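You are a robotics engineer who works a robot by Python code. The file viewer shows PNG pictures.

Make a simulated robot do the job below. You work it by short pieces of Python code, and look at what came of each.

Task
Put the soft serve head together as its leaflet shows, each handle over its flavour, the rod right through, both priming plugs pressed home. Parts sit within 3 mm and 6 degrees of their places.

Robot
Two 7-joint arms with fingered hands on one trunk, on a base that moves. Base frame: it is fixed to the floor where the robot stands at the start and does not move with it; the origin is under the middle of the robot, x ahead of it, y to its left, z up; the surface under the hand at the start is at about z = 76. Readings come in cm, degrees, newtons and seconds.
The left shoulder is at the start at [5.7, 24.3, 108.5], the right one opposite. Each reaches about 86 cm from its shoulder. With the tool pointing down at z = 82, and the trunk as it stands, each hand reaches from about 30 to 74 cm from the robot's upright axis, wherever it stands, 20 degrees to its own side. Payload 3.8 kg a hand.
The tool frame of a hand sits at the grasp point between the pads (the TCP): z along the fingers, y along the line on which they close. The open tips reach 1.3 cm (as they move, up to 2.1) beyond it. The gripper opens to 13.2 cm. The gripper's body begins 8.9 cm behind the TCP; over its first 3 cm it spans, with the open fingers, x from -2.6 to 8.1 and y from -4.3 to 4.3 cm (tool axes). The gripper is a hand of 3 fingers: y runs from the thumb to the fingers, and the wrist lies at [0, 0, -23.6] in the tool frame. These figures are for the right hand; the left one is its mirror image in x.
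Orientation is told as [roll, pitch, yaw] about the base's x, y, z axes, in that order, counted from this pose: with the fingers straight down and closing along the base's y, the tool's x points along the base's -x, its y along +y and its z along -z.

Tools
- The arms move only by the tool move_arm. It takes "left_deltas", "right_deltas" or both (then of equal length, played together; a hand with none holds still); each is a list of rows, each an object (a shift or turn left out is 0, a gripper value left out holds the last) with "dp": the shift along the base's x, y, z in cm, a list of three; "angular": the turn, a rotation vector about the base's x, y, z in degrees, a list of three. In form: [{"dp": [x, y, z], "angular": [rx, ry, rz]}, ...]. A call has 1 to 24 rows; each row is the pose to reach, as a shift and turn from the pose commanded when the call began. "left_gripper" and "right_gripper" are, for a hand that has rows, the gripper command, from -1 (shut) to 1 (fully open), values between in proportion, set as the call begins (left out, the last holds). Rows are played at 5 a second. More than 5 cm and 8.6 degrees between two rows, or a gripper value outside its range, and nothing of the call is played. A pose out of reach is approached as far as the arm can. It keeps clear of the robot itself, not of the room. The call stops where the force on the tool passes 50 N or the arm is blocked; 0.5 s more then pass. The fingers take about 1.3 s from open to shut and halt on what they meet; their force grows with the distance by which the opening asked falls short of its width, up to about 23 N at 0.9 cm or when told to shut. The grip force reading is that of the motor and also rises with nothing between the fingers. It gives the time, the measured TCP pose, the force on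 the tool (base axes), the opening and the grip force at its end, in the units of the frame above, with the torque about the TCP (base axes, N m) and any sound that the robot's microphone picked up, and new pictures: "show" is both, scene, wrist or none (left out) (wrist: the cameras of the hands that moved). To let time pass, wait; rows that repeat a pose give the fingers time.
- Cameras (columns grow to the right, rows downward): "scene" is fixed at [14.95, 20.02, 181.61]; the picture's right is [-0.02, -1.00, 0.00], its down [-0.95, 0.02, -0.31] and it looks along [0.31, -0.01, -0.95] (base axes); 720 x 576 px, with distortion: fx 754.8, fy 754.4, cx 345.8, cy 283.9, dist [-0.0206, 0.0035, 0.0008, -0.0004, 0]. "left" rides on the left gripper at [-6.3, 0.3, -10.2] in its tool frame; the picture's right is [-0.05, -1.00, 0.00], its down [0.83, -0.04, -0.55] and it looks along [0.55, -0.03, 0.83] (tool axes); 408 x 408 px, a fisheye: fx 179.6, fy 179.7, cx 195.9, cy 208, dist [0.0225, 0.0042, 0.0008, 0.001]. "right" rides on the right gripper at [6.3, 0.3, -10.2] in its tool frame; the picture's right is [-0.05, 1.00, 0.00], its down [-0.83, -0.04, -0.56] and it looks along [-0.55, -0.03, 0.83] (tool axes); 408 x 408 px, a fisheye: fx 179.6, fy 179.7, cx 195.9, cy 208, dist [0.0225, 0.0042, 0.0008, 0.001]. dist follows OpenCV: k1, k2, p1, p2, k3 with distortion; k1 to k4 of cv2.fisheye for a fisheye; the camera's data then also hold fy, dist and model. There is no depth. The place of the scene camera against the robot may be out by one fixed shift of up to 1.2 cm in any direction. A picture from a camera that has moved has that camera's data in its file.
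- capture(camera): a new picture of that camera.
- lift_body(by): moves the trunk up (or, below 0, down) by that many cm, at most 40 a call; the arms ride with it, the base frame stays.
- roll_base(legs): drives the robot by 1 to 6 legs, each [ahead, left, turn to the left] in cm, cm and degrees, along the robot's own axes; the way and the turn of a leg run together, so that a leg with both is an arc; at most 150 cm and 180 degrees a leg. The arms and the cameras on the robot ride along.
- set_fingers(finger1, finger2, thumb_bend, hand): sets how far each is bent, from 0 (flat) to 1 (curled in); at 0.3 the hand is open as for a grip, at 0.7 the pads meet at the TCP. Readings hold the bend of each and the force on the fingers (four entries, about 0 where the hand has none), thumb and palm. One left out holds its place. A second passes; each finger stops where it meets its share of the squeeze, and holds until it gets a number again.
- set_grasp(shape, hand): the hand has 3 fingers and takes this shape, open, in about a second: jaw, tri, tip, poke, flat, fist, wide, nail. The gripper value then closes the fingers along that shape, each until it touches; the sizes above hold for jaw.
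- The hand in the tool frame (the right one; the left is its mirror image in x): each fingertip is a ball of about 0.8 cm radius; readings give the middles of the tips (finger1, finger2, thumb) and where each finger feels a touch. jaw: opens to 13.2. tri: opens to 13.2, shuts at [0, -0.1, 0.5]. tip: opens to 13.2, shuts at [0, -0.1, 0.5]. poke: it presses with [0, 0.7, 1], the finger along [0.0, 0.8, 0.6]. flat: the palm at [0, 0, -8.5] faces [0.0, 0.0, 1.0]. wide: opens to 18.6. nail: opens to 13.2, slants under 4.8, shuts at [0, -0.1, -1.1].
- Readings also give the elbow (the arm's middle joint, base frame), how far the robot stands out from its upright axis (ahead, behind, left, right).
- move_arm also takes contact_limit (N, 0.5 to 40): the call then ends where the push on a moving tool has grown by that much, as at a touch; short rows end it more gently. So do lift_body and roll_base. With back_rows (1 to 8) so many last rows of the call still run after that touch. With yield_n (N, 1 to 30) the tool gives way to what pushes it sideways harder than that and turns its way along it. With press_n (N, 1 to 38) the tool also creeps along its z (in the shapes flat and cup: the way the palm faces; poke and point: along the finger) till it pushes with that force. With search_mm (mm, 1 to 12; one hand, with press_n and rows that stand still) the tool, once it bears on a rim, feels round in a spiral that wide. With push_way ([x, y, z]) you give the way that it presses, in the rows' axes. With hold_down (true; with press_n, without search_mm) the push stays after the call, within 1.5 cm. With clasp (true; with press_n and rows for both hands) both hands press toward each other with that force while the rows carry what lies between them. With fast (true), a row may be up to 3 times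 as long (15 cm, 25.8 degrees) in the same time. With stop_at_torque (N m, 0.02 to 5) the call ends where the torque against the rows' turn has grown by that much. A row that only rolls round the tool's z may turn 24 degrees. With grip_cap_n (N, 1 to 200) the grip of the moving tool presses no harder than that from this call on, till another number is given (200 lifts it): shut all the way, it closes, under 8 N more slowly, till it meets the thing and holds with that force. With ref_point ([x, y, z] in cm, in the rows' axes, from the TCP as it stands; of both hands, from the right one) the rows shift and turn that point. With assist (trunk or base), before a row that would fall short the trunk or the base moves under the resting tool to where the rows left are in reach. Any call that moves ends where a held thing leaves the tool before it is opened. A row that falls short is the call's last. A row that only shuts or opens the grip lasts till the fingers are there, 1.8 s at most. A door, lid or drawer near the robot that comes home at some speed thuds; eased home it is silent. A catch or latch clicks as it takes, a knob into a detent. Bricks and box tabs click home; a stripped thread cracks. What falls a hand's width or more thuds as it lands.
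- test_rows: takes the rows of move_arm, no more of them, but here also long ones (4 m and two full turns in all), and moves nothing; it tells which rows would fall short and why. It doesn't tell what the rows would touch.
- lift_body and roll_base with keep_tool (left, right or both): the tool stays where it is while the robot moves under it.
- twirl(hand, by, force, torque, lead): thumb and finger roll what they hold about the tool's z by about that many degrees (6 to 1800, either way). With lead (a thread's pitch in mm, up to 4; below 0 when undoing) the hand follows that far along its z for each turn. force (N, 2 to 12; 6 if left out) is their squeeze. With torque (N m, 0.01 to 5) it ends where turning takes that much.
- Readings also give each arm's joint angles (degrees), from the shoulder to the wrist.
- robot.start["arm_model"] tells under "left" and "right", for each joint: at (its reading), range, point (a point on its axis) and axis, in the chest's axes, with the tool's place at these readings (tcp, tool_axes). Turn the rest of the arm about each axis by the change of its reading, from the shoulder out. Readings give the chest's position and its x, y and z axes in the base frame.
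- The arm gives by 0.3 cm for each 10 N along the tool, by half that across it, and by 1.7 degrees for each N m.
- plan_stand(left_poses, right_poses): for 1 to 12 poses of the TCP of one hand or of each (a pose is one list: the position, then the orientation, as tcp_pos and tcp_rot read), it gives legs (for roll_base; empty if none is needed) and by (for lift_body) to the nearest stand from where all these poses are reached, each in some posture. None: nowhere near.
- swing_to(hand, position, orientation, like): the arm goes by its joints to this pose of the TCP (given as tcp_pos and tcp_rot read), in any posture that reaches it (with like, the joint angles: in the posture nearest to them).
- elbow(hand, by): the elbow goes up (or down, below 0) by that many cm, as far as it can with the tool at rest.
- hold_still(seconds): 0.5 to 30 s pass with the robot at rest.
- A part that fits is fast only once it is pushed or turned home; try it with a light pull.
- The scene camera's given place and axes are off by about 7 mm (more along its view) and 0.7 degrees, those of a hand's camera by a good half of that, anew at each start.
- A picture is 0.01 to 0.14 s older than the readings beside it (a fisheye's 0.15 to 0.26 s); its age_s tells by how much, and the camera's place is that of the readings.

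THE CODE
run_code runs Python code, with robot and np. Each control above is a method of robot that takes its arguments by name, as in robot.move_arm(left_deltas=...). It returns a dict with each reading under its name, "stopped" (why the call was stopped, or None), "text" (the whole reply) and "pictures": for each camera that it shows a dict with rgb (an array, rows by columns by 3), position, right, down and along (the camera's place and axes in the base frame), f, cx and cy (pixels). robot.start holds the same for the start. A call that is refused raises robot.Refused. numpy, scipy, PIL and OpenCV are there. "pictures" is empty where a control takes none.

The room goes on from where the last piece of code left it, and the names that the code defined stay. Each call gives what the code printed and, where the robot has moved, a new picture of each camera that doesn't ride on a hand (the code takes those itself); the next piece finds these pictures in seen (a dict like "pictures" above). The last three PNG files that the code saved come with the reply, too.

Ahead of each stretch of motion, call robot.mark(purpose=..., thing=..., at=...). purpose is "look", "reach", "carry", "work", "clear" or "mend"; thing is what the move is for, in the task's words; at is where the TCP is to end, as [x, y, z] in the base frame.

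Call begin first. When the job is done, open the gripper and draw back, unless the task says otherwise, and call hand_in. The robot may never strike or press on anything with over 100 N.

Request:
begin()

```text
The code runs in /workdir/runs/start0.
t: 0.0
left_tcp_pos: [39.34, 48.14, 109.71]
left_tcp_rot: [0.0, 0.0, 0.1]
left_wrist_force: [0.2, -0.1, 0.4]
left_torque: [0.0, -0.02, 0.01]
left_grip_width: 13.19
left_gripper_force: 0.1
left_shape: jaw
left_bend: [0.3, 0.3, 0.3]
left_finger forces: [0.0, 0.0, 0.0, 0.0, 0.0, 0.1]
left_fingertips: [[-1.18, 7.38, 0.55], [1.18, 7.49, 0.51], [0.02, -7.46, 0.43]]
left_joint angles: [8.1, 111.5, 42.8, 89.5, -68.8, 113.5, -72.9]
left_elbow: [12.73, 53.62, 120.56]
right_tcp_pos: [37.07, 2.15, 105.79]
right_tcp_rot: [0.1, -0.1, -0.2]
right_wrist_force: [-0.2, 0.6, -0.4]
right_torque: [-0.05, -0.02, -0.02]
right_grip_width: 13.18
right_gripper_force: 0.0
right_shape: jaw
right_bend: [0.3, 0.3, 0.3]
right_finger forces: [0.1, 0.0, 0.0, 0.0, 0.0, 0.1]
right_fingertips: [[1.15, 7.31, 0.53], [-1.17, 7.38, 0.55], [0.01, -7.46, 0.38]]
right_joint angles: [123.7, 36.3, -53.8, 103.9, 108.8, -109.3, 10.6]
right_elbow: [39.55, -25.74, 118.66]
trunk travel left (down, up): [-39.4, 8.8]
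robot x, y, heading: [0.27, -0.26, 0.0]
stands out: [48.1, 28.0, 60.2, 32.1]
chest position: [3.65, -0.01, 109.49]
chest axes: [[0.9091, 0.0, -0.4166], [0.0, 1.0, 0.0], [0.4166, 0.0, 0.9091]]
at 0 s; pictures: scene
```

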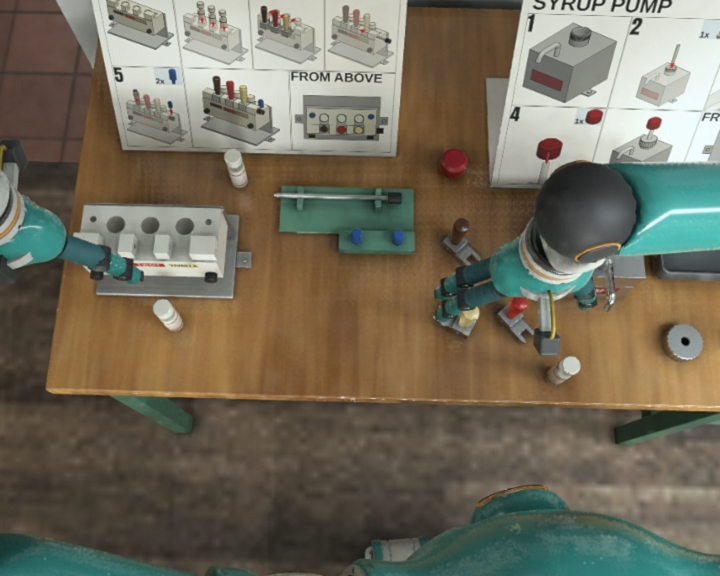

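```python
from PIL import Image
import cv2, os
print(os.getcwd())
print(robot.start.keys())
print(robot.start['arm_model'])
def save(p,name,scale=1,crop=None):
    im=Image.fromarray(p['rgb'] if isinstance(p,dict) else p)
    if crop: im=im.crop(crop)
    if scale!=1: im=im.resize((int(im.width*scale),int(im.height*scale)),Image.LANCZOS)
    im.save(name)
S=robot.capture(camera='scene');L=robot.capture(camera='left');R=robot.capture(camera='right')
print(S.keys()); print(S['text']);print({k:v for k,v in L['pictures']['left'].items() if k!='rgb'})
S0=S['pictures']['scene'];L0=L['pictures']['left'];R0=R['pictures']['right']
save(S0,'s.png',3,(80,0,430,170));save(L0,'l.png',2.5);save(R0,'r.png',2.5)
```

```text
/workdir/runs/start0
dict_keys(['stopped', 'text', 't', 'left_tcp_pos', 'left_tcp_rot', 'left_wrist_force', 'left_torque', 'left_grip_width', 'left_gripper_force', 'left_shape', 'left_bend', 'left_finger forces', 'left_fingertips', 'left_joint angles', 'left_elbow', 'right_tcp_pos', 'right_tcp_rot', 'right_wrist_force', 'right_torque', 'right_grip_width', 'right_gripper_force', 'right_shape', 'right_bend', 'right_finger forces', 'right_fingertips', 'right_joint angles', 'right_elbow', 'trunk travel left (down, up)', 'robot x, y, heading', 'stands out', 'chest position', 'chest axes', 'pictures', 'arm_model'])
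{'left': {'at': [8.09, 111.45, 42.77, 89.49, -68.76, 113.45, -72.92], 'range': [[-66.0, 170.0], [-23.0, 147.0], [-147.0, 147.0], [2.0, 144.0], [-164.0, 164.0], [-115.0, 115.0], [-172.0, 172.0]], 'point': [[2.0, 17.39, 0.0], [2.29, 24.28, 0.02], [2.19, 33.29, 3.55], [3.82, 53.48, 13.93], [9.78, 53.68, 21.92], [22.56, 48.24, 36.64], [24.85, 48.25, 31.64]], 'axis': [[0.0, -0.9553, -0.2955], [0.99, -0.0416, 0.1344], [0.0105, -0.9309, -0.3651], [0.7754, 0.2381, -0.5849], [-0.6313, 0.2687, -0.7275], [0.266, 0.9562, 0.1223], [-0.4171, -0.0003, 0.9089]], 'slides': [False, False, False, False, False, False, False], 'tcp': [32.41, 48.25, 15.16], 'tool_axes': [[-0.9089, -0.001, -0.4171], [-0.001, 1.0, -0.0002], [0.4171, 0.0003, -0.9089]]}, 'right': {'at': [123.67, 36.29, -53.77, 103.92, 108.78, -109.3, 10.57], 'range': [[-66.0, 170.0], [-23.0, 147.0], [-147.0, 147.0], [2.0, 144.0], [-164.0, 164.0], [-115.0, 115.0], [-172.0, 172.0]], 'point': [[2.0, -17.39, 0.0], [3.7, -23.35, 3.03], [11.3, -24.88, 8.8], [28.73, -25.73, 23.42], [28.11, -16.7, 27.59], [22.16, 2.08, 32.24], [24.46, 2.08, 27.24]], 'axis': [[0.0, -0.9553, 0.2955], [0.5544, -0.2459, -0.7951], [0.7864, -0.1579, 0.5972], [-0.6082, -0.3669, 0.7039], [-0.294, 0.9278, 0.2295], [0.8939, 0.1819, 0.4098], [0.4166, 0.0007, -0.9091]], 'slides': [False, False, False, False, False, False, False], 'tcp': [32.01, 2.1, 10.75], 'tool_axes': [[-0.9091, 0.0015, -0.4166], [0.0011, 1.0, 0.0013], [0.4166, 0.0007, -0.9091]]}}
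dict_keys(['stopped', 'text', 'taken', 'pictures'])
taken
{'position': array([ 45.7 ,  48.49, 119.84]), 'right': array([ 5.140e-02, -9.987e-01, -4.000e-04]), 'down': array([-0.8313, -0.0429,  0.5542]), 'along': array([-0.5534, -0.0282, -0.8324]), 'f': 179.6, 'cx': 195.9, 'cy': 208.0, 'fy': 179.7, 'dist': array([0.0225, 0.0042, 0.0008, 0.001 ]), 'model': 'fisheye', 'age_s': 0.218}
at 0 s; pictures: s.png, l.png, r.png
```

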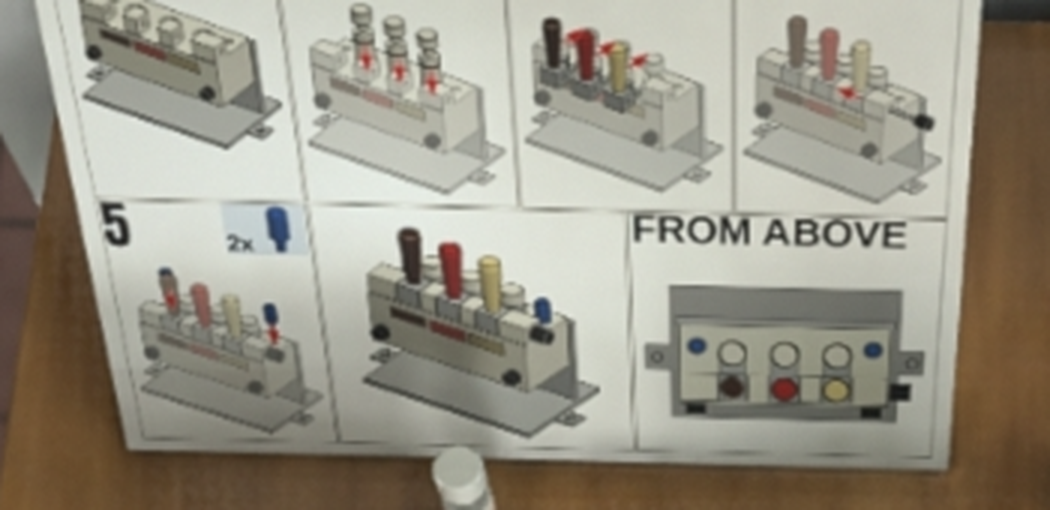

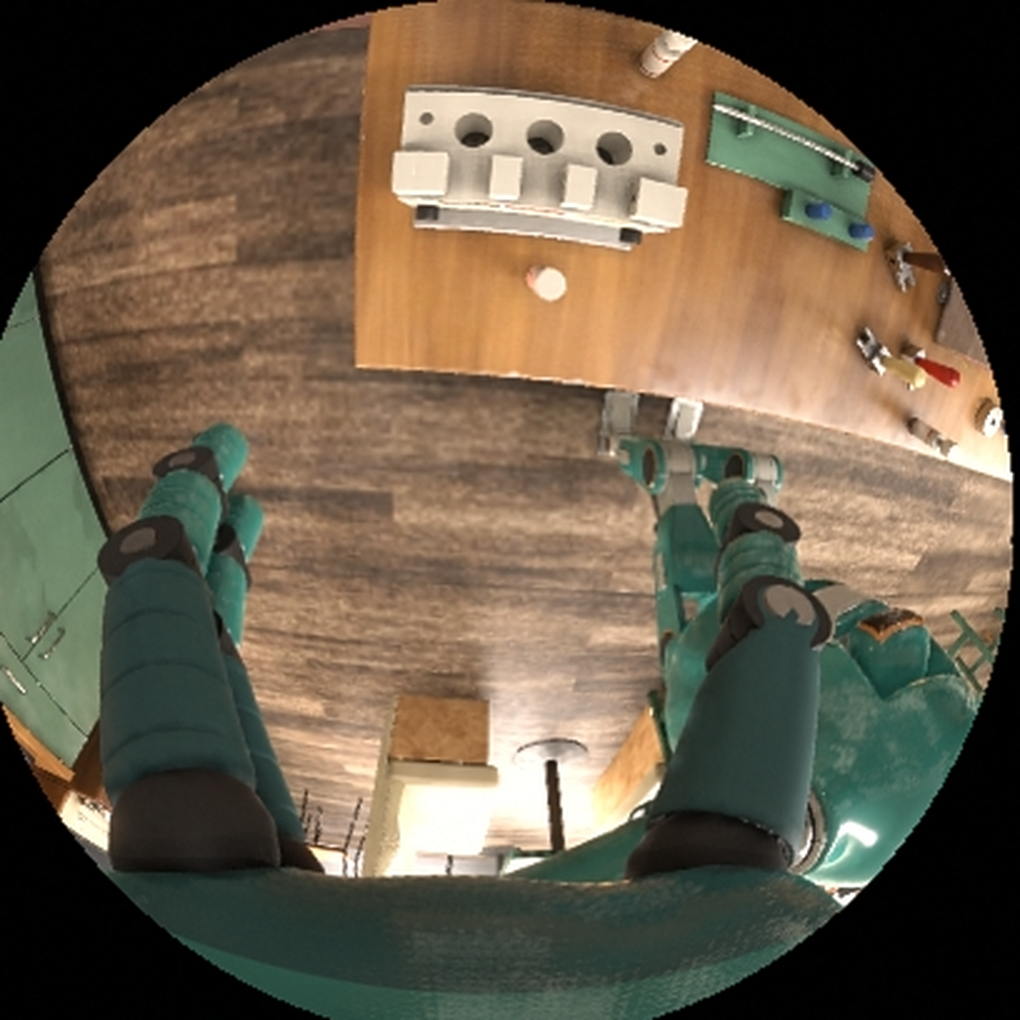

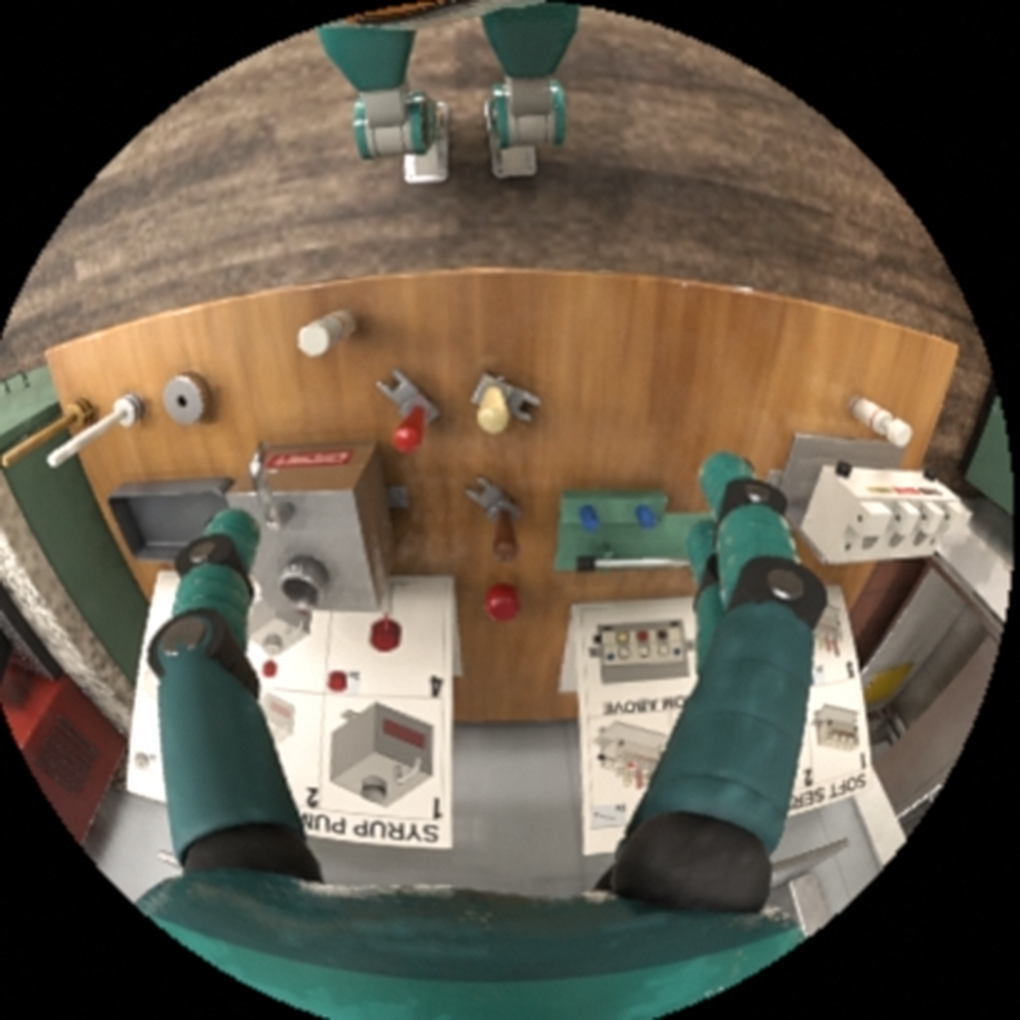

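```python
print({k:v for k,v in S0.items() if k!='rgb'})
print({k:v for k,v in R0.items() if k!='rgb'})
save(S0,'s.png',5,(60,135,270,345));save(S0,'s2.png',5,(265,140,505,350));save(S0,'s3.png',6,(420,230,600,400))
```

```text
{'position': array([ 14.95,  20.02, 181.61]), 'right': array([-0.021 , -0.9998,  0.    ]), 'down': array([-0.9503,  0.0199, -0.3106]), 'along': array([ 0.3106, -0.0065, -0.9505]), 'f': 754.8, 'cx': 345.8, 'cy': 283.9, 'fy': 754.4, 'dist': array([-0.0206,  0.0035,  0.0008, -0.0004,  0.    ]), 'model': 'radial', 'age_s': 0.028}
{'position': array([ 30.79,   2.41, 116.15]), 'right': array([0.0534, 0.9986, 0.0011]), 'down': array([ 0.8312, -0.0451,  0.5542]), 'along': array([ 0.5534, -0.0287, -0.8324]), 'f': 179.6, 'cx': 195.9, 'cy': 208.0, 'fy': 179.7, 'dist': array([0.0225, 0.0042, 0.0008, 0.001 ]), 'model': 'fisheye', 'age_s': 0.218}
at 0 s; pictures: s.png, s2.png, s3.png
```

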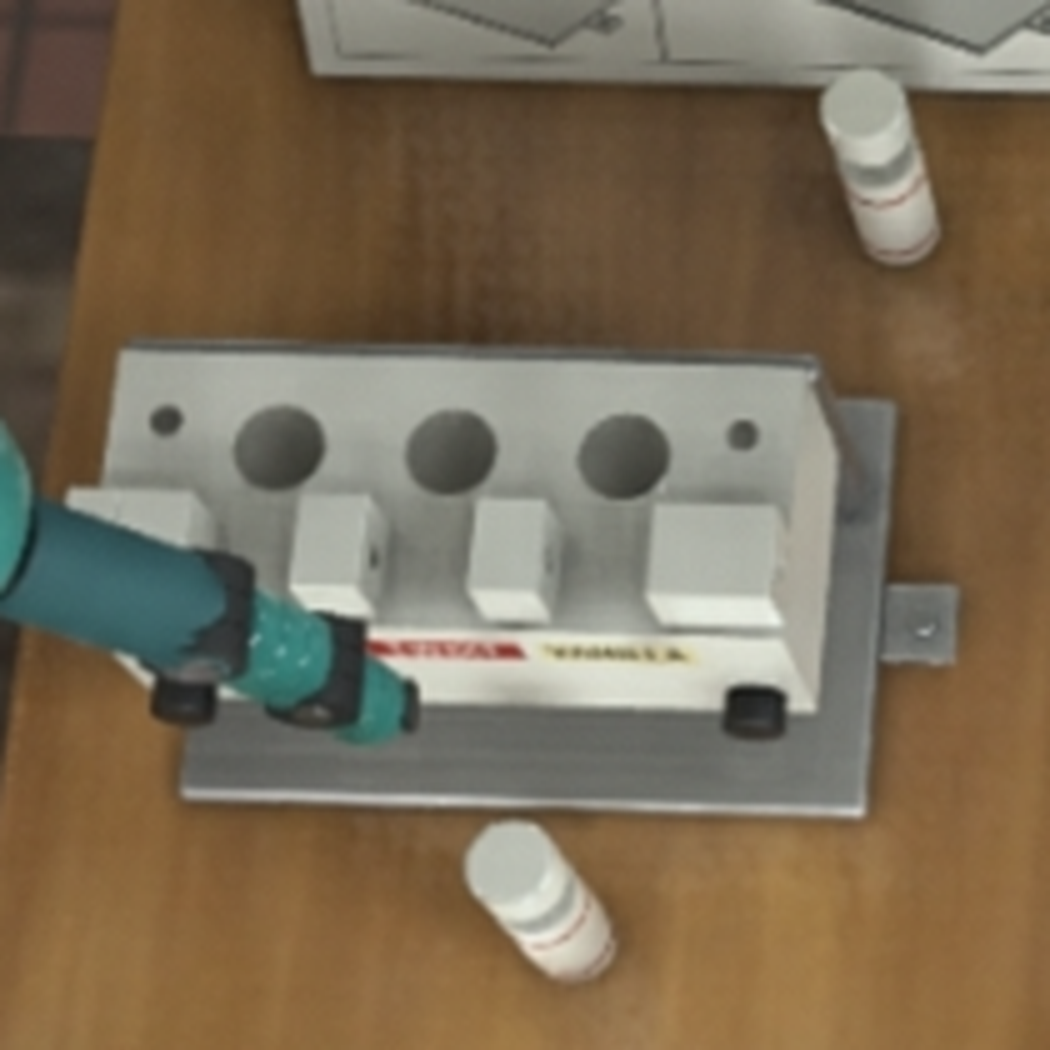

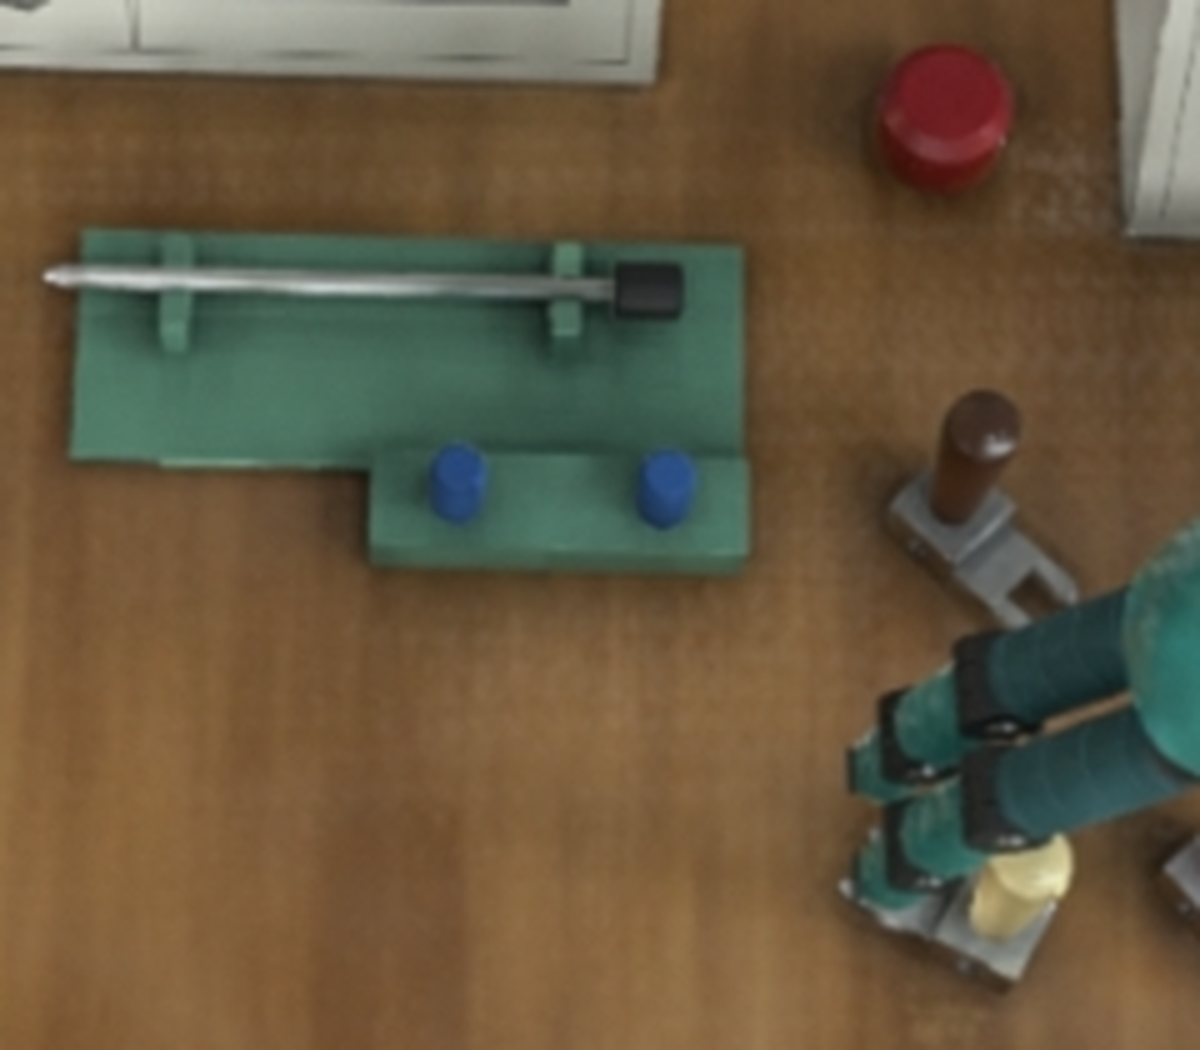

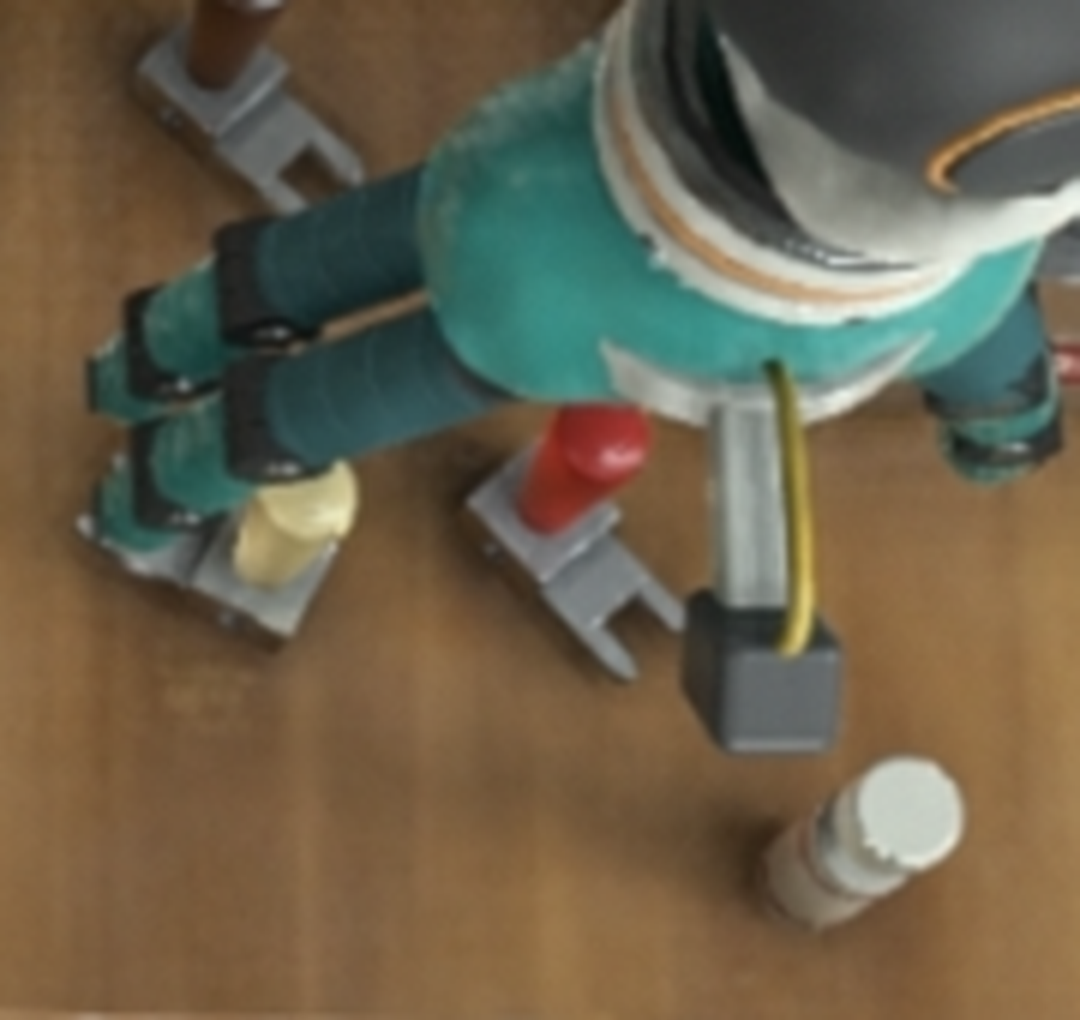

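```python
save(L0,'l.png',7,(140,10,290,130));save(R0,'r.png',8,(110,110,230,240));save(R0,'r2.png',8,(280,140,400,260))
```

```text
at 0 s; pictures: l.png, r.png, r2.png
```

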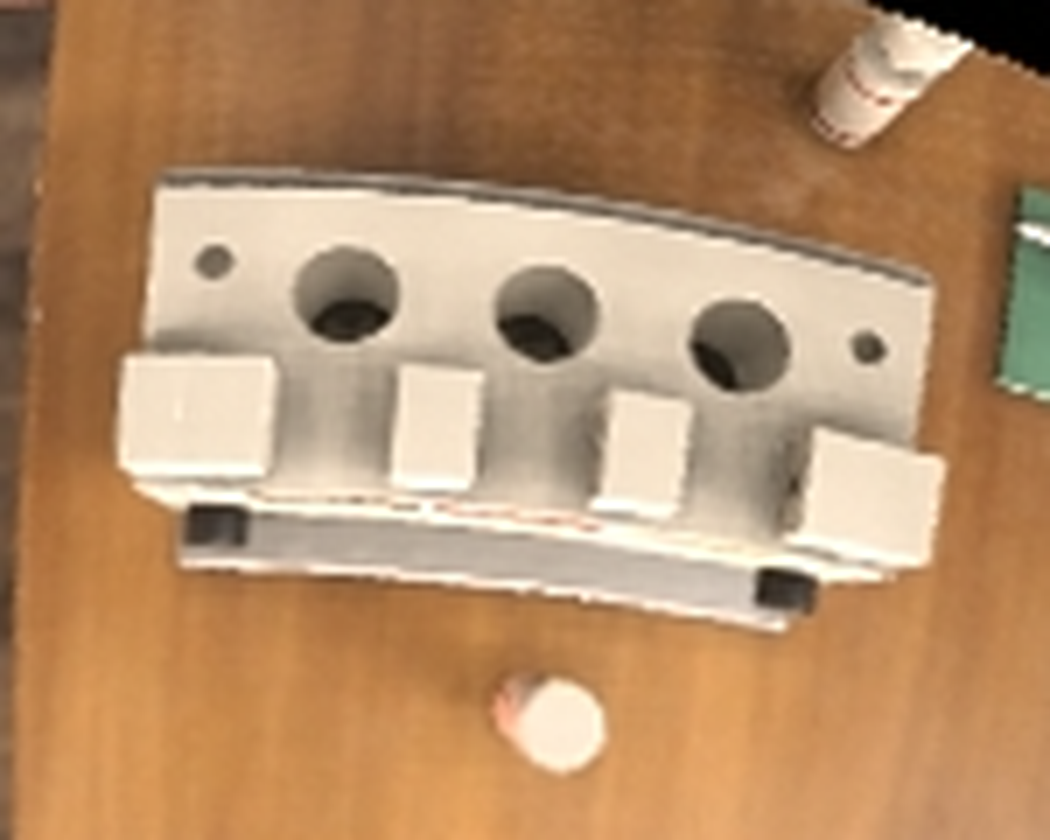

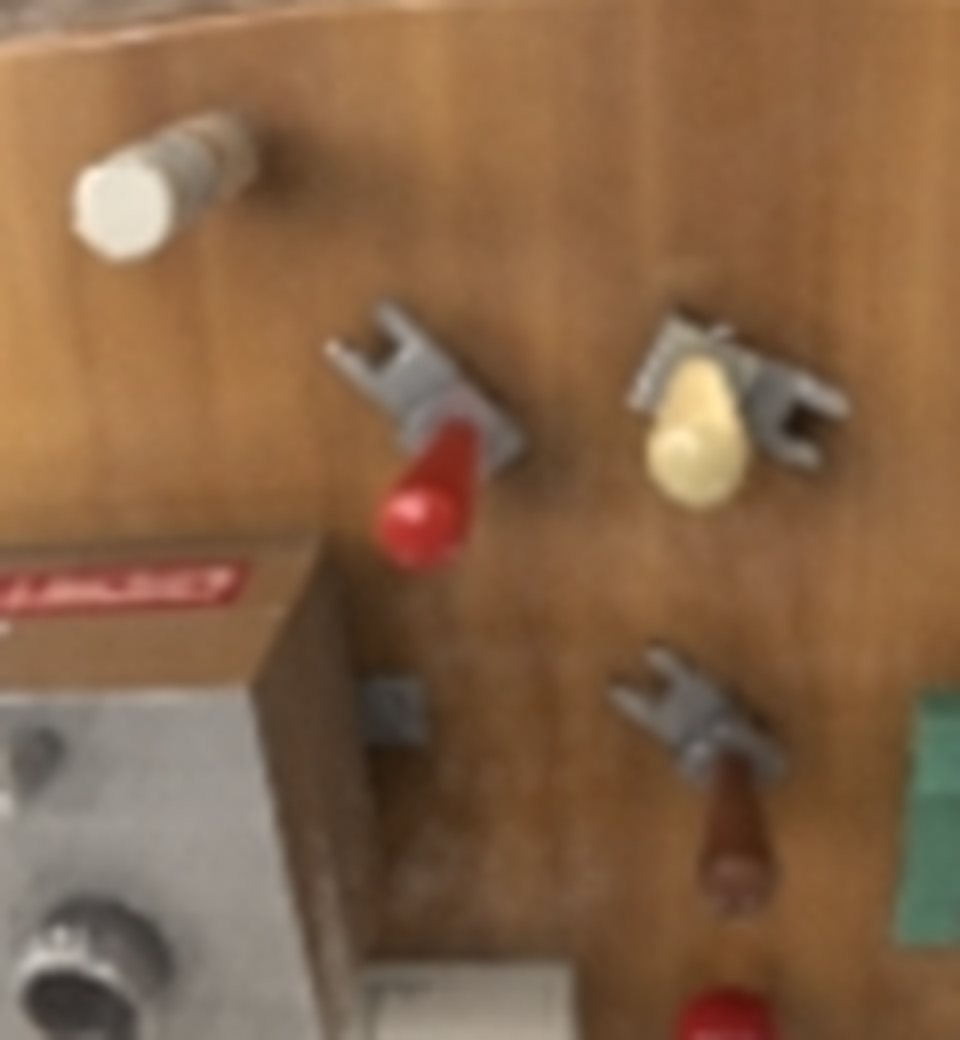

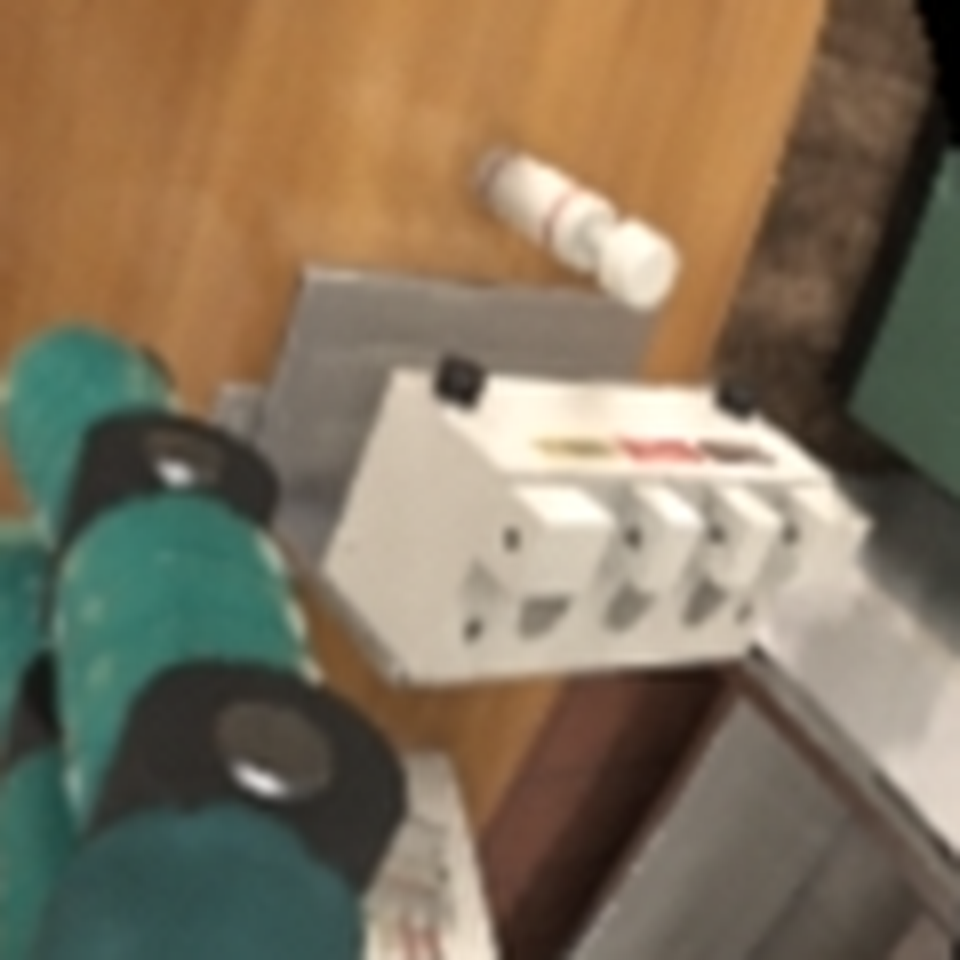

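```python
from scipy.spatial.transform import Rotation as Rot
from scipy.optimize import least_squares
np.set_printoptions(precision=2,suppress=True,linewidth=150)
def camR(c): return np.array([c['right'],c['down'],c['along']],float)
def Kmat(c): return np.array([[c['f'],0,c['cx']],[0,c.get('fy',c['f']),c['cy']],[0,0,1.]])
def ray(c,uv):
    uv=np.array(uv,float)
    if c['model']=='fisheye':
        x=(uv[0]-c['cx'])/c['f'];y=(uv[1]-c['cy'])/c['fy'];td=np.hypot(x,y);k=c['dist'];t=td
        for i in range(30): t=td/(1+k[0]*t**2+k[1]*t**4+k[2]*t**6+k[3]*t**8)
        d=np.array([x/td*np.sin(t),y/td*np.sin(t),np.cos(t)])
    else:
        n=cv2.undistortPoints(uv.reshape(1,1,2),Kmat(c),np.array(c['dist']))[0,0]
        d=np.array([n[0],n[1],1.]);d/=np.linalg.norm(d)
    return camR(c).T@d
def proj(c,P):
    P=np.array(P,float);one=P.ndim==1;P=P.reshape(-1,3)
    q=(P-c['position'])@camR(c).T
    if c['model']=='fisheye':
        r=np.hypot(q[:,0],q[:,1])+1e-12;t=np.arctan2(r,q[:,2]);k=c['dist']
        td=t*(1+k[0]*t**2+k[1]*t**4+k[2]*t**6+k[3]*t**8)
        o=np.stack([c['cx']+c['f']*td*q[:,0]/r,c['cy']+c['fy']*td*q[:,1]/r],1)
    else:
        x=q[:,0]/q[:,2];y=q[:,1]/q[:,2];k1,k2,p1,p2,k3=c['dist'];r2=x*x+y*y
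        s=1+k1*r2+k2*r2*r2+k3*r2**3
        o=np.stack([c['cx']+c['f']*(x*s+2*p1*x*y+p2*(r2+2*x*x)),c['cy']+c['fy']*(y*s+p1*(r2+2*y*y)+2*p2*x*y)],1)
    return o[0] if one else o
def onz(c,uv,z):
    d=ray(c,uv);return c['position']+d*(z-c['position'][2])/d[2]
def tri(*obs):
    A=np.zeros((3,3));b=np.zeros(3)
    for c,uv in obs:
        d=ray(c,uv);M=np.eye(3)-np.outer(d,d);A+=M;b+=M@c['position']
    P=np.linalg.solve(A,b)
    return P,[np.round(proj(c,P)-uv,1) for c,uv in obs]
def zp(x,y,crop,s): return np.array([crop[0]+(x+.5)/s-.5,crop[1]+(y+.5)/s-.5])
s1=lambda x,y:(S0,zp(x,y,(60,135),5)); s2=lambda x,y:(S0,zp(x,y,(265,140),5)); s3=lambda x,y:(S0,zp(x,y,(420,230),6))
l1=lambda x,y:(L0,zp(x,y,(140,10),7)); r1=lambda x,y:(R0,zp(x,y,(110,110),8)); r2=lambda x,y:(R0,zp(x,y,(280,140),8))
lf=lambda x,y:(L0,zp(x,y,(0,0),2.5)); rf=lambda x,y:(R0,zp(x,y,(0,0),2.5))
for n,o in dict(
 h1=[s1(280,447),l1(347,295),r2(703,603)],h2=[s1(451,451),l1(547,315),r2(630,610)],h3=[s1(624,456),l1(741,347),r2(545,614)],
 pl=[s1(166,420),l1(214,261),r2(745,612)],pr=[s1(742,434),l1(868,347),r2(474,628)],
 pA=[s1(508,863),l1(559,724),r2(648,265)],pC=[s3(910,812),r1(122,210)],
 plate=[s1(865,812),l1(785,629),r2(307,268)],
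 brown=[s2(982,425),r1(737,880)],red=[s3(600,440),r1(420,525)],yel=[s3(312,497),r1(697,463)],
 plug1=[s2(458,465),rf(650,521),lf(824,210)],plug2=[s2(668,472),rf(592,523),lf(866,232)],
 rodtip=[s2(45,276),lf(714,105)],knob=[s2(648,290),rf(588,563),lf(864,170)],
 tabcorner=[(S0,np.array([46,391])),lf(356,366),rf(957,345)],
 lugR=[s1(773,507),l1(945,462)],lugRf=[s1(766,597),l1(930,565),r2(552,524)],
).items(): print(n,*tri(*o))
print(onz(*s1(863,108),83))
save(S0,'s.png',6,(160,0,320,80));save(S0,'s2.png',6,(100,60,290,160));save(S0,'s3.png',7,(270,0,410,155))
```

```text
h1 [54.85 50.13 87.21] [array([1.4, 0.9]), array([-0.3, -1.8]), array([ 0.5, -0.6])]
h2 [54.6  45.43 87.42] [array([1.5, 0.5]), array([-0.2, -1.7]), array([ 0.6, -0.7])]
h3 [54.39 40.76 87.43] [array([1.4, 0.2]), array([-0.1, -1.4]), array([ 0.6, -0.7])]
pl [55.65 53.32 87.22] [array([1.2, 1.3]), array([-0.5, -1.3]), array([ 0.3, -0.1])]
pr [54.95 37.62 87.34] [array([1.4, 0.5]), array([-0.4, -0.8]), array([ 0.4, -0.1])]
pA [43.9  44.06 83.82] [array([2. , 1.5]), array([-0.8, -0.7]), array([0.5, 0.5])]
pC [34.55 -9.04 88.04] [array([ 1.1, -3. ]), array([ 0.7, -2.4])]
plate [47.74 35.66 75.9 ] [array([1.8, 0.5]), array([-0.4, -0.6]), array([ 0.6, -0.1])]
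brown [55.62  2.69 83.42] [array([ 1.9, -1.1]), array([ 1.1, -0.7])]
red [42.88 -3.81 86.82] [array([ 3.3, -0.5]), array([ 2.3, -0.5])]
yel [43.06  2.12 82.9 ] [array([ 1.4, -2.2]), array([ 0.9, -1.5])]
plug1 [56.02 17.46 79.72] [array([1.3, 0.2]), array([0.4, 0.3]), array([-0.4, -0.1])]
plug2 [55.73 11.37 79.73] [array([ 1.3, -0.2]), array([ 0.6, -0.3]), array([-0.1, -0.3])]
rodtip [62.9  29.8  78.54] [array([ 0.1, -0.2]), array([-0.1,  0.1])]
knob [62.35 11.64 78.15] [array([ 0.8, -0.9]), array([0.2, 0.3]), array([-0.6,  0.5])]
tabcorner [34.46 61.95 75.15] [array([2., 1.]), array([-0.7, -0.5]), array([0.4, 0.1])]
lugR [51.71 36.38 90.23] [array([-0. ,  0.1]), array([ 0.1, -0.1])]
lugRf [49.37 36.35 89.71] [array([1.7, 0.4]), array([-0.4, -1.1]), array([ 0.7, -0.3])]
[67.1  35.48 83.  ]
at 0 s; pictures: s.png, s2.png, s3.png
```

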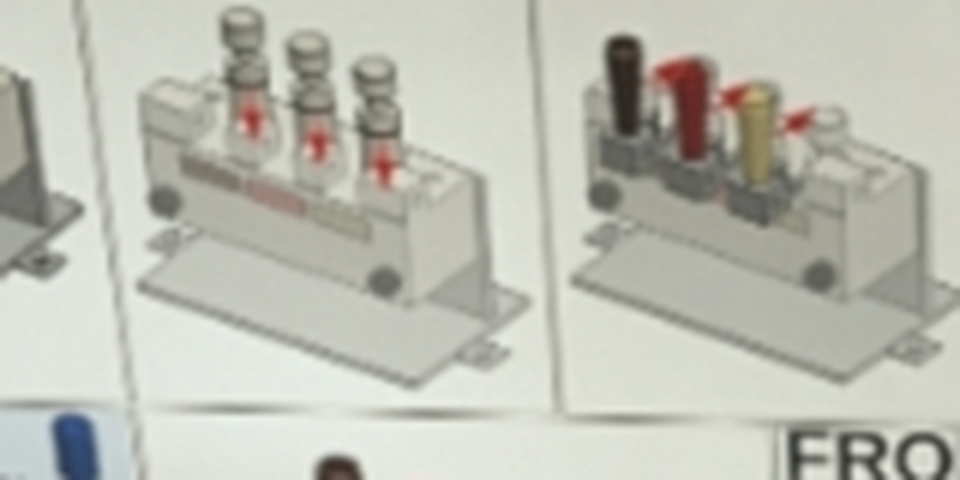

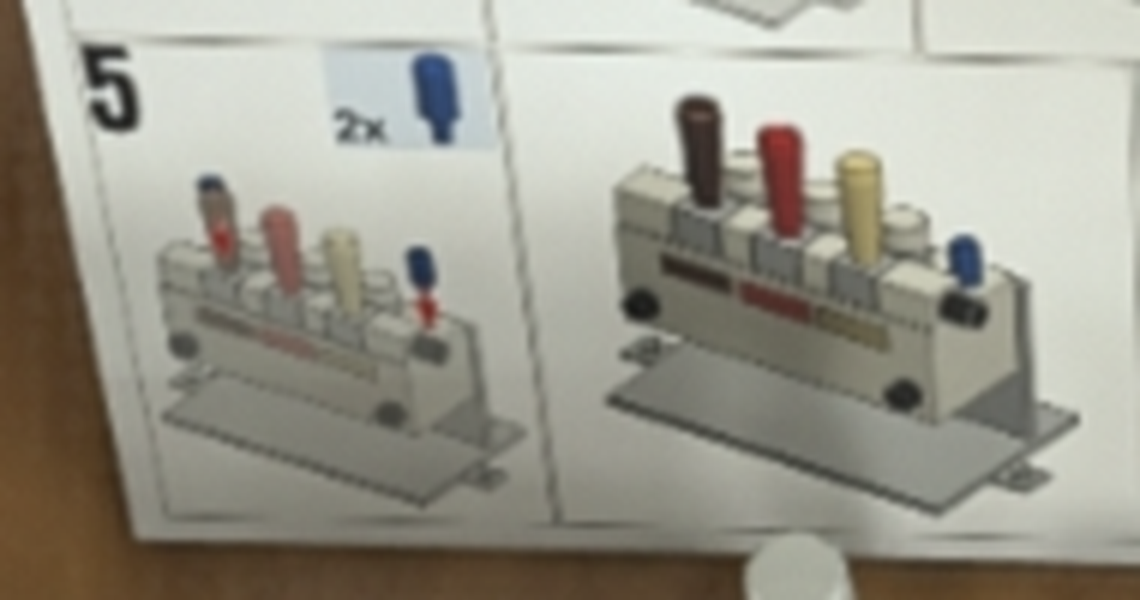

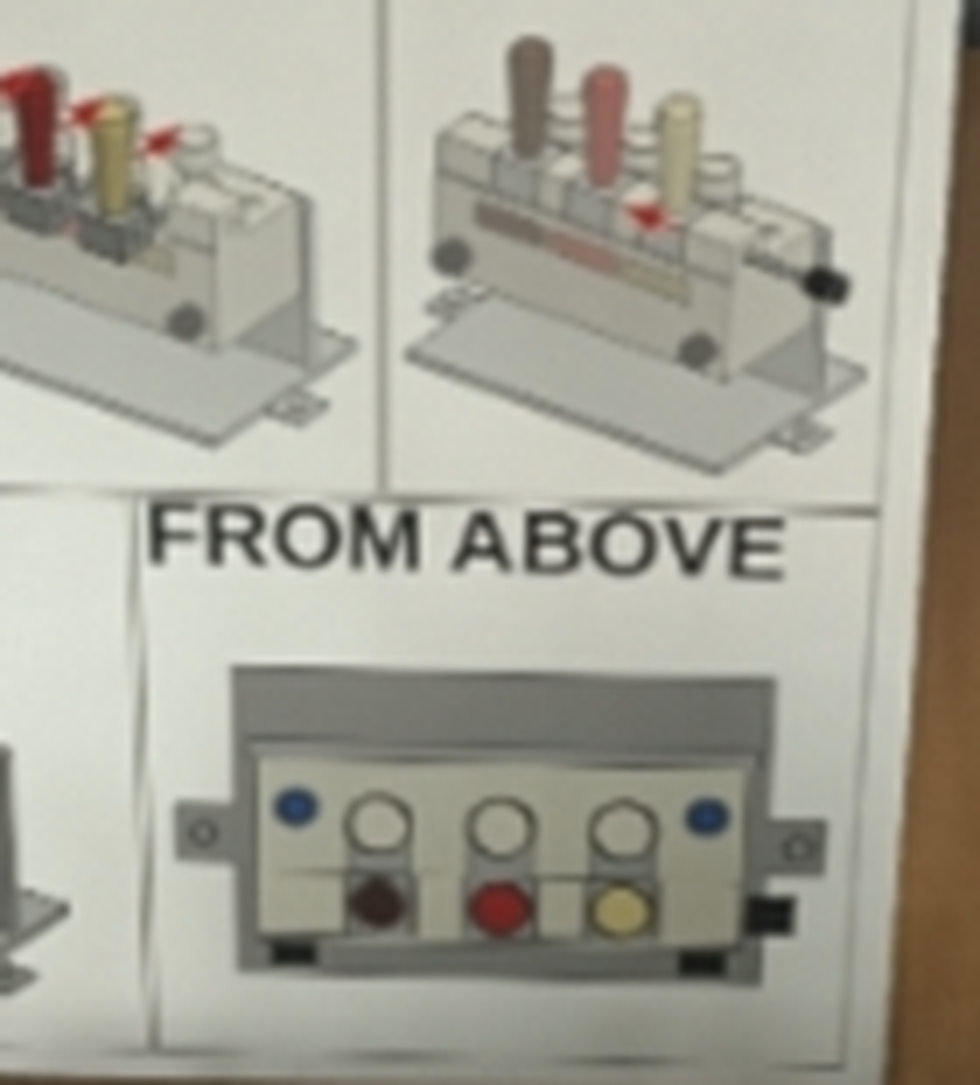

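```python
R0m=np.diag([-1.,1,-1])
def Rof(rpy): return Rot.from_euler('xyz',rpy,degrees=True).as_matrix()@R0m
ST=dict(robot.start)
def pose(h,st=None):
    st=st or ST
    return np.array(st[h+'_tcp_pos'],float),Rof(st[h+'_tcp_rot'])
def longrows(h,wps):
    p0,Rc=pose(h);rows=[]
    for p,rpy in wps:
        rv=Rot.from_matrix(Rof(rpy)@Rc.T).as_rotvec(degrees=True)
        rows.append({'dp':list(map(float,np.array(p)-p0)),'angular':list(map(float,rv))})
    return rows
def test(h,wps):
    r=robot.test_rows(**{h+'_deltas':longrows(h,wps)});return r['text']
for n,w in dict(
 A=[([43.9,44,95],[0,0,45]),([43.9,44,83],[0,0,90]),([43.9,44,100],[0,0,90]),([54.6,50,100],[0,0,90]),([54.6,50,90],[0,0,90])],
 Am=[([43.9,44,95],[0,0,-45]),([43.9,44,83],[0,0,-90]),([43.9,44,100],[0,0,-90]),([54.6,50,100],[0,0,-90]),([54.6,50,90],[0,0,-90])],
 B=[([60,40,100],[0,0,45]),([67,35.5,95],[0,0,90]),([67,35.5,83],[0,0,90])],
 B0=[([60,40,100],[0,0,0]),([67,35.5,95],[0,0,0]),([67,35.5,83],[0,0,0])],
 rod=[([62,15,90],[0,0,90]),([62,15,78.5],[0,0,90]),([50,15,89],[0,0,90]),([50,35,89],[0,0,90])],
).items(): print(n,test('left',w))
lp=[[43.9,44,83,0,0,90],[67,35.5,83,0,0,90],[35.5,-8,83,0,0,0],[35.5,-8,100,0,0,0],[54.6,50,103,0,0,90],[55.6,2.7,83,0,0,-40],[43,-3,83,0,0,-50],[43,2,83,0,0,150],[62.4,14,78,0,0,90],[56,11,79,0,0,90],[55.6,53.3,89,0,0,90]]
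print(robot.plan_stand(left_poses=lp))
# leaflet bottom edge, pump corners
print(onz(S0,(122,150),75.5),onz(S0,(396,156),75.5))
print(tri(s2(657,78),rf(580,604)), tri(s2(942,100),rf(502,603)))
```

```text
A every row is in reach
left fingertips at the last pose, as now bent (base frame): [[47.2, 51.3, 89.5], [47.2, 48.9, 89.5], [62.1, 50.1, 89.6]]
Am left hand would fall short: row 4, 5 (row 4: joint 1, 7 at its end (1 is at the shoulder); short by 3.1 cm and 0.0 degrees; another posture of the arm reaches the last pose; with assist the robot looks for a place from which the rows are in reach)
left fingertips at the last pose, as now bent (base frame): [[62.0, 48.9, 89.5], [62.0, 51.3, 89.5], [47.1, 50.1, 89.6]]
B left hand would fall short: row 1, 2, 3 (row 1: joint 2 at its end (1 is at the shoulder); short by 1.7 cm and 3.0 degrees; another posture of the arm reaches the last pose; with assist the robot looks for a place from which the rows are in reach)
left fingertips at the last pose, as now bent (base frame): [[59.6, 36.8, 82.5], [59.6, 34.4, 82.5], [74.5, 35.6, 82.6]]
B0 left hand would fall short: row 1, 2, 3 (row 1: joint 2 at its end (1 is at the shoulder); short by 1.9 cm and 0.0 degrees; another posture of the arm reaches the last pose; with assist the robot looks for a place from which the rows are in reach)
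left fingertips at the last pose, as now bent (base frame): [[68.2, 43.0, 82.5], [65.8, 43.0, 82.5], [67.0, 28.1, 82.6]]
rod left hand would fall short: row 1, 2, 3, 4 (row 1: joint 2 at its end (1 is at the shoulder); short by 14.8 cm and 30.0 degrees; another posture of the arm reaches the last pose; with assist the robot looks for a place from which the rows are in reach)
left fingertips at the last pose, as now bent (base frame): [[42.6, 36.3, 88.5], [42.6, 33.9, 88.5], [57.5, 35.1, 88.6]]
{'stopped': None, 'text': 'legs: [[7.5, 0.0, 0.0], [0.0, 0.0, -30.0]]\nby: 0.0', 'legs': [[7.5, 0.0, 0.0], [0.0, 0.0, -30.0]], 'by': 0.0, 'pictures': {}}
[72.56 54.05 75.5 ] [70.56 10.98 75.5 ]
(array([69.73, 11.24, 77.1 ]), [array([-0.8,  0.7]), array([-0.4,  0.4])]) (array([69.48,  2.  , 76.19]), [array([ 1.3, -0.5]), array([ 0.6, -0.3])])
at 0 s; pictures: scene
```

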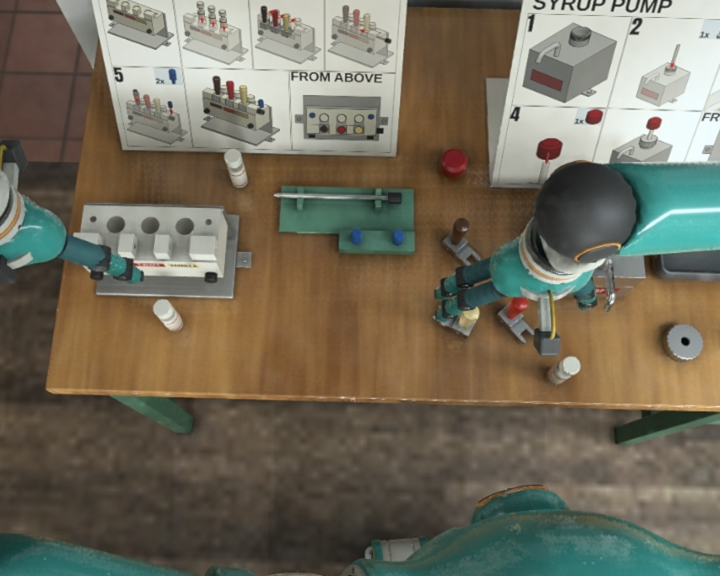

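```python
AM=robot.start['arm_model']
def rotv(a,t):
    a=np.array(a,float);a/=np.linalg.norm(a);K=np.array([[0,-a[2],a[1]],[a[2],0,-a[0]],[-a[1],a[0],0]])
    return np.eye(3)+np.sin(t)*K+(1-np.cos(t))*K@K
def fk(h,q,chest):
    m=AM[h];Rr=np.eye(3);t=np.zeros(3);pts=[];axs=[]
    for i in range(7):
        p=np.array(m['point'][i]);pts.append(Rr@p+t);axs.append(Rr@np.array(m['axis'][i]))
        Ri=rotv(m['axis'][i],np.radians(q[i]-m['at'][i]));t=Rr@(p-Ri@p)+t;Rr=Rr@Ri
    P=Rr@np.array(m['tcp'])+t;Rt=Rr@np.array(m['tool_axes']).T
    cp,cR=chest
    return cp+cR@P,cR@Rt,np.array([cp+cR@p for p in pts]),np.array([cR@a for a in axs])
def chest_of(st): return np.array(st['chest position'],float),np.array(st['chest axes'],float).T
CH0=chest_of(robot.start)
print(fk('left',robot.start['left_joint angles'],CH0)[:3])
def ik(h,P,Rt,chest,q0,it=80):
    rg=np.array(AM[h]['range']);q=np.array(q0,float)
    for k in range(it):
        p,Rr,pts,ax=fk(h,q,chest)
        e=np.r_[P-p,20*Rot.from_matrix(Rt@Rr.T).as_rotvec()]
        if np.linalg.norm(e)<0.02: return q,True
        J=np.r_[np.cross(ax,p-pts).T,20*ax.T]
        for _ in range(3):
            dq=J.T@np.linalg.solve(J@J.T+1.0*np.eye(6),e)
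            bad=((q<=rg[:,0]+1e-6)&(dq<0))|((q>=rg[:,1]-1e-6)&(dq>0))
            if not bad.any(): break
            J[:,bad]=0
        dq=np.degrees(dq);dq*=min(1,20/np.abs(dq).max())
        q=np.clip(q+dq,rg[:,0],rg[:,1])
    return q,False
def sols(h,P,rpy,chest,n=30):
    rg=np.array(AM[h]['range']);rs=np.random.RandomState(0);out=[]
    for i in range(n):
        q,ok=ik(h,np.array(P,float),Rof(rpy),chest,rg[:,0]+rs.rand(7)*(rg[:,1]-rg[:,0]),50)
        if ok: out.append((min((q-rg[:,0]).min(),(rg[:,1]-q).min()),q,fk(h,q,chest)[2][3]))
    out.sort(key=lambda x:-x[0]);return out
for P in ([54.6,45,102],[67,35.5,83],[62,15,79],[50,15,89],[43,-3,83],[35.5,-8,83]):
    print(P)
    for m,q,e in sols('left',P,[0,0,0],CH0)[:7]: print('  ',round(m),q.round(),e.round())
```

```text
(array([ 39.42,  48.24, 109.81]), array([[-1., -0.,  0.],
       [-0.,  1.,  0.],
       [-0.,  0., -1.]]), array([[  5.47,  17.38, 108.66],
       [  5.74,  24.27, 108.55],
       [  7.12,  33.28, 111.81],
       [ 12.93,  53.46, 120.59],
       [ 21.68,  53.65, 125.38],
       [ 39.42,  48.19, 133.44],
       [ 39.42,  48.21, 127.94]]))
[54.6, 45, 102]
   25 [ 145.   85. -121.   73.  -63.   89.  -80.] [ 25.  47. 125.]
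   17 [125.  87. -90.  73. -74.  98. -77.] [ 25.  49. 121.]
   12 [113.  86. -73.  73. -79. 103. -76.] [ 26.  49. 118.]
   11 [ 128.   17.   95.   73.  -99. -104.   25.] [ 40.  20. 118.]
   10 [108.  85. -64.  73. -82. 105. -75.] [ 26.  49. 117.]
   6 [-30. 141.  45.  61. -51.  87. -87.] [ 25.  44. 125.]
   6 [ -60.  136.   98.   60.  102. -101.   99.] [ 25.  47. 119.]
[67, 35.5, 83]
   35 [ 114.   53. -112.   42.  -57.   74.  -83.] [ 38.  36. 113.]
   31 [116.  16. 116.  42. -98. -83.  57.] [ 41.  22. 110.]
   25 [ 97.  52. -61.  42. -98.  90. -80.] [ 37.  38. 107.]
   23 [ 118.   51. -124.   42.  -47.   71.  -86.] [ 38.  35. 114.]
   23 [ 95.  51. -54.  42.  77. -92. 100.] [ 37.  38. 106.]
   23 [ 95.  51. -53.  42.  76. -92. 100.] [ 37.  38. 106.]
   21 [  94.   50.  -48.   42. -108.   94.  -81.] [ 37.  37. 106.]
[62, 15, 79]
   43 [ 116.   45. -104.   67.  -71.   67.  -48.] [ 39.  32. 113.]
   31 [ 121.   43. -116.   67.  -62.   62.  -50.] [ 40.  30. 115.]
   29 [ 97.  44. -68.  67. -98.  86. -46.] [ 39.  34. 105.]
   28 [ 97.  43. -66.  67. -99.  87. -46.] [ 39.  34. 105.]
   23 [ 92.  41. -57.  67.  74. -92. 133.] [ 38.  33. 102.]
   22 [  92.   41.  -56.   67. -107.   93.  -47.] [ 38.  33. 102.]
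   9 [  92.  -14.   57.   67.  -49. -106.   73.] [33.  9. 96.]
[50, 15, 89]
   29 [ 139.   60. -118.  104.  -66.   63.  -31.] [ 34.  37. 125.]
   20 [100.  60. -64. 104. -89.  95. -23.] [ 36.  41. 110.]
   15 [ 95.  58. -56. 104. -92. 100. -23.] [ 36.  41. 108.]
   12 [ 93.  56. -52. 104. -94. 103. -24.] [ 36.  40. 106.]
   12 [ 151.   53. -135.  104.  -53.   52.  -38.] [ 33.  33. 130.]
   1 [  84.   49.  -38.  104. -103.  114.  -25.] [ 36.  39. 101.]
   1 [ 157.  -20.  146.  104. -107.  -70.   50.] [ 27.  -1. 122.]
[43, -3, 83]
   42 [123.  35. -95. 102. -82.  70.   0.] [ 40.  25. 116.]
   33 [112.  35. -82. 102. -90.  82.   1.] [ 41.  27. 111.]
   13 [ 154.   20. -134.  101.  -39.   37.  -23.] [ 34.  14. 129.]
   1 [  86.   22.  -49.  101. -115.  114.   -6.] [37. 24. 96.]
   0 [  85.   21.  -48.  101. -116.  115.   -7.] [37. 24. 95.]
   0 [  85.   21.  -48.  101. -116.  115.   -7.] [37. 24. 95.]
[35.5, -8, 83]
   37 [121.  26. -89. 107. -87.  75.  16.] [ 40.  21. 114.]
   34 [ 136.   24. -105.  107.  -74.   58.   12.] [ 38.  18. 122.]
   24 [107.  24. -74. 107. -97.  91.  15.] [ 40.  22. 106.]
   7 [ 163.    9. -132.  106.  -29.   30.  -18.] [ 29.   8. 131.]
   5 [ 136.   25. -104.  107.  105.  -59. -167.] [ 38.  18. 121.]
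   2 [  89.   15.  -56.  106. -112.  113.    9.] [37. 20. 96.]
   2 [  90.   16.  -57.  106.   69. -112. -170.] [38. 20. 97.]
at 0 s; pictures: none, as the robot has not moved
```

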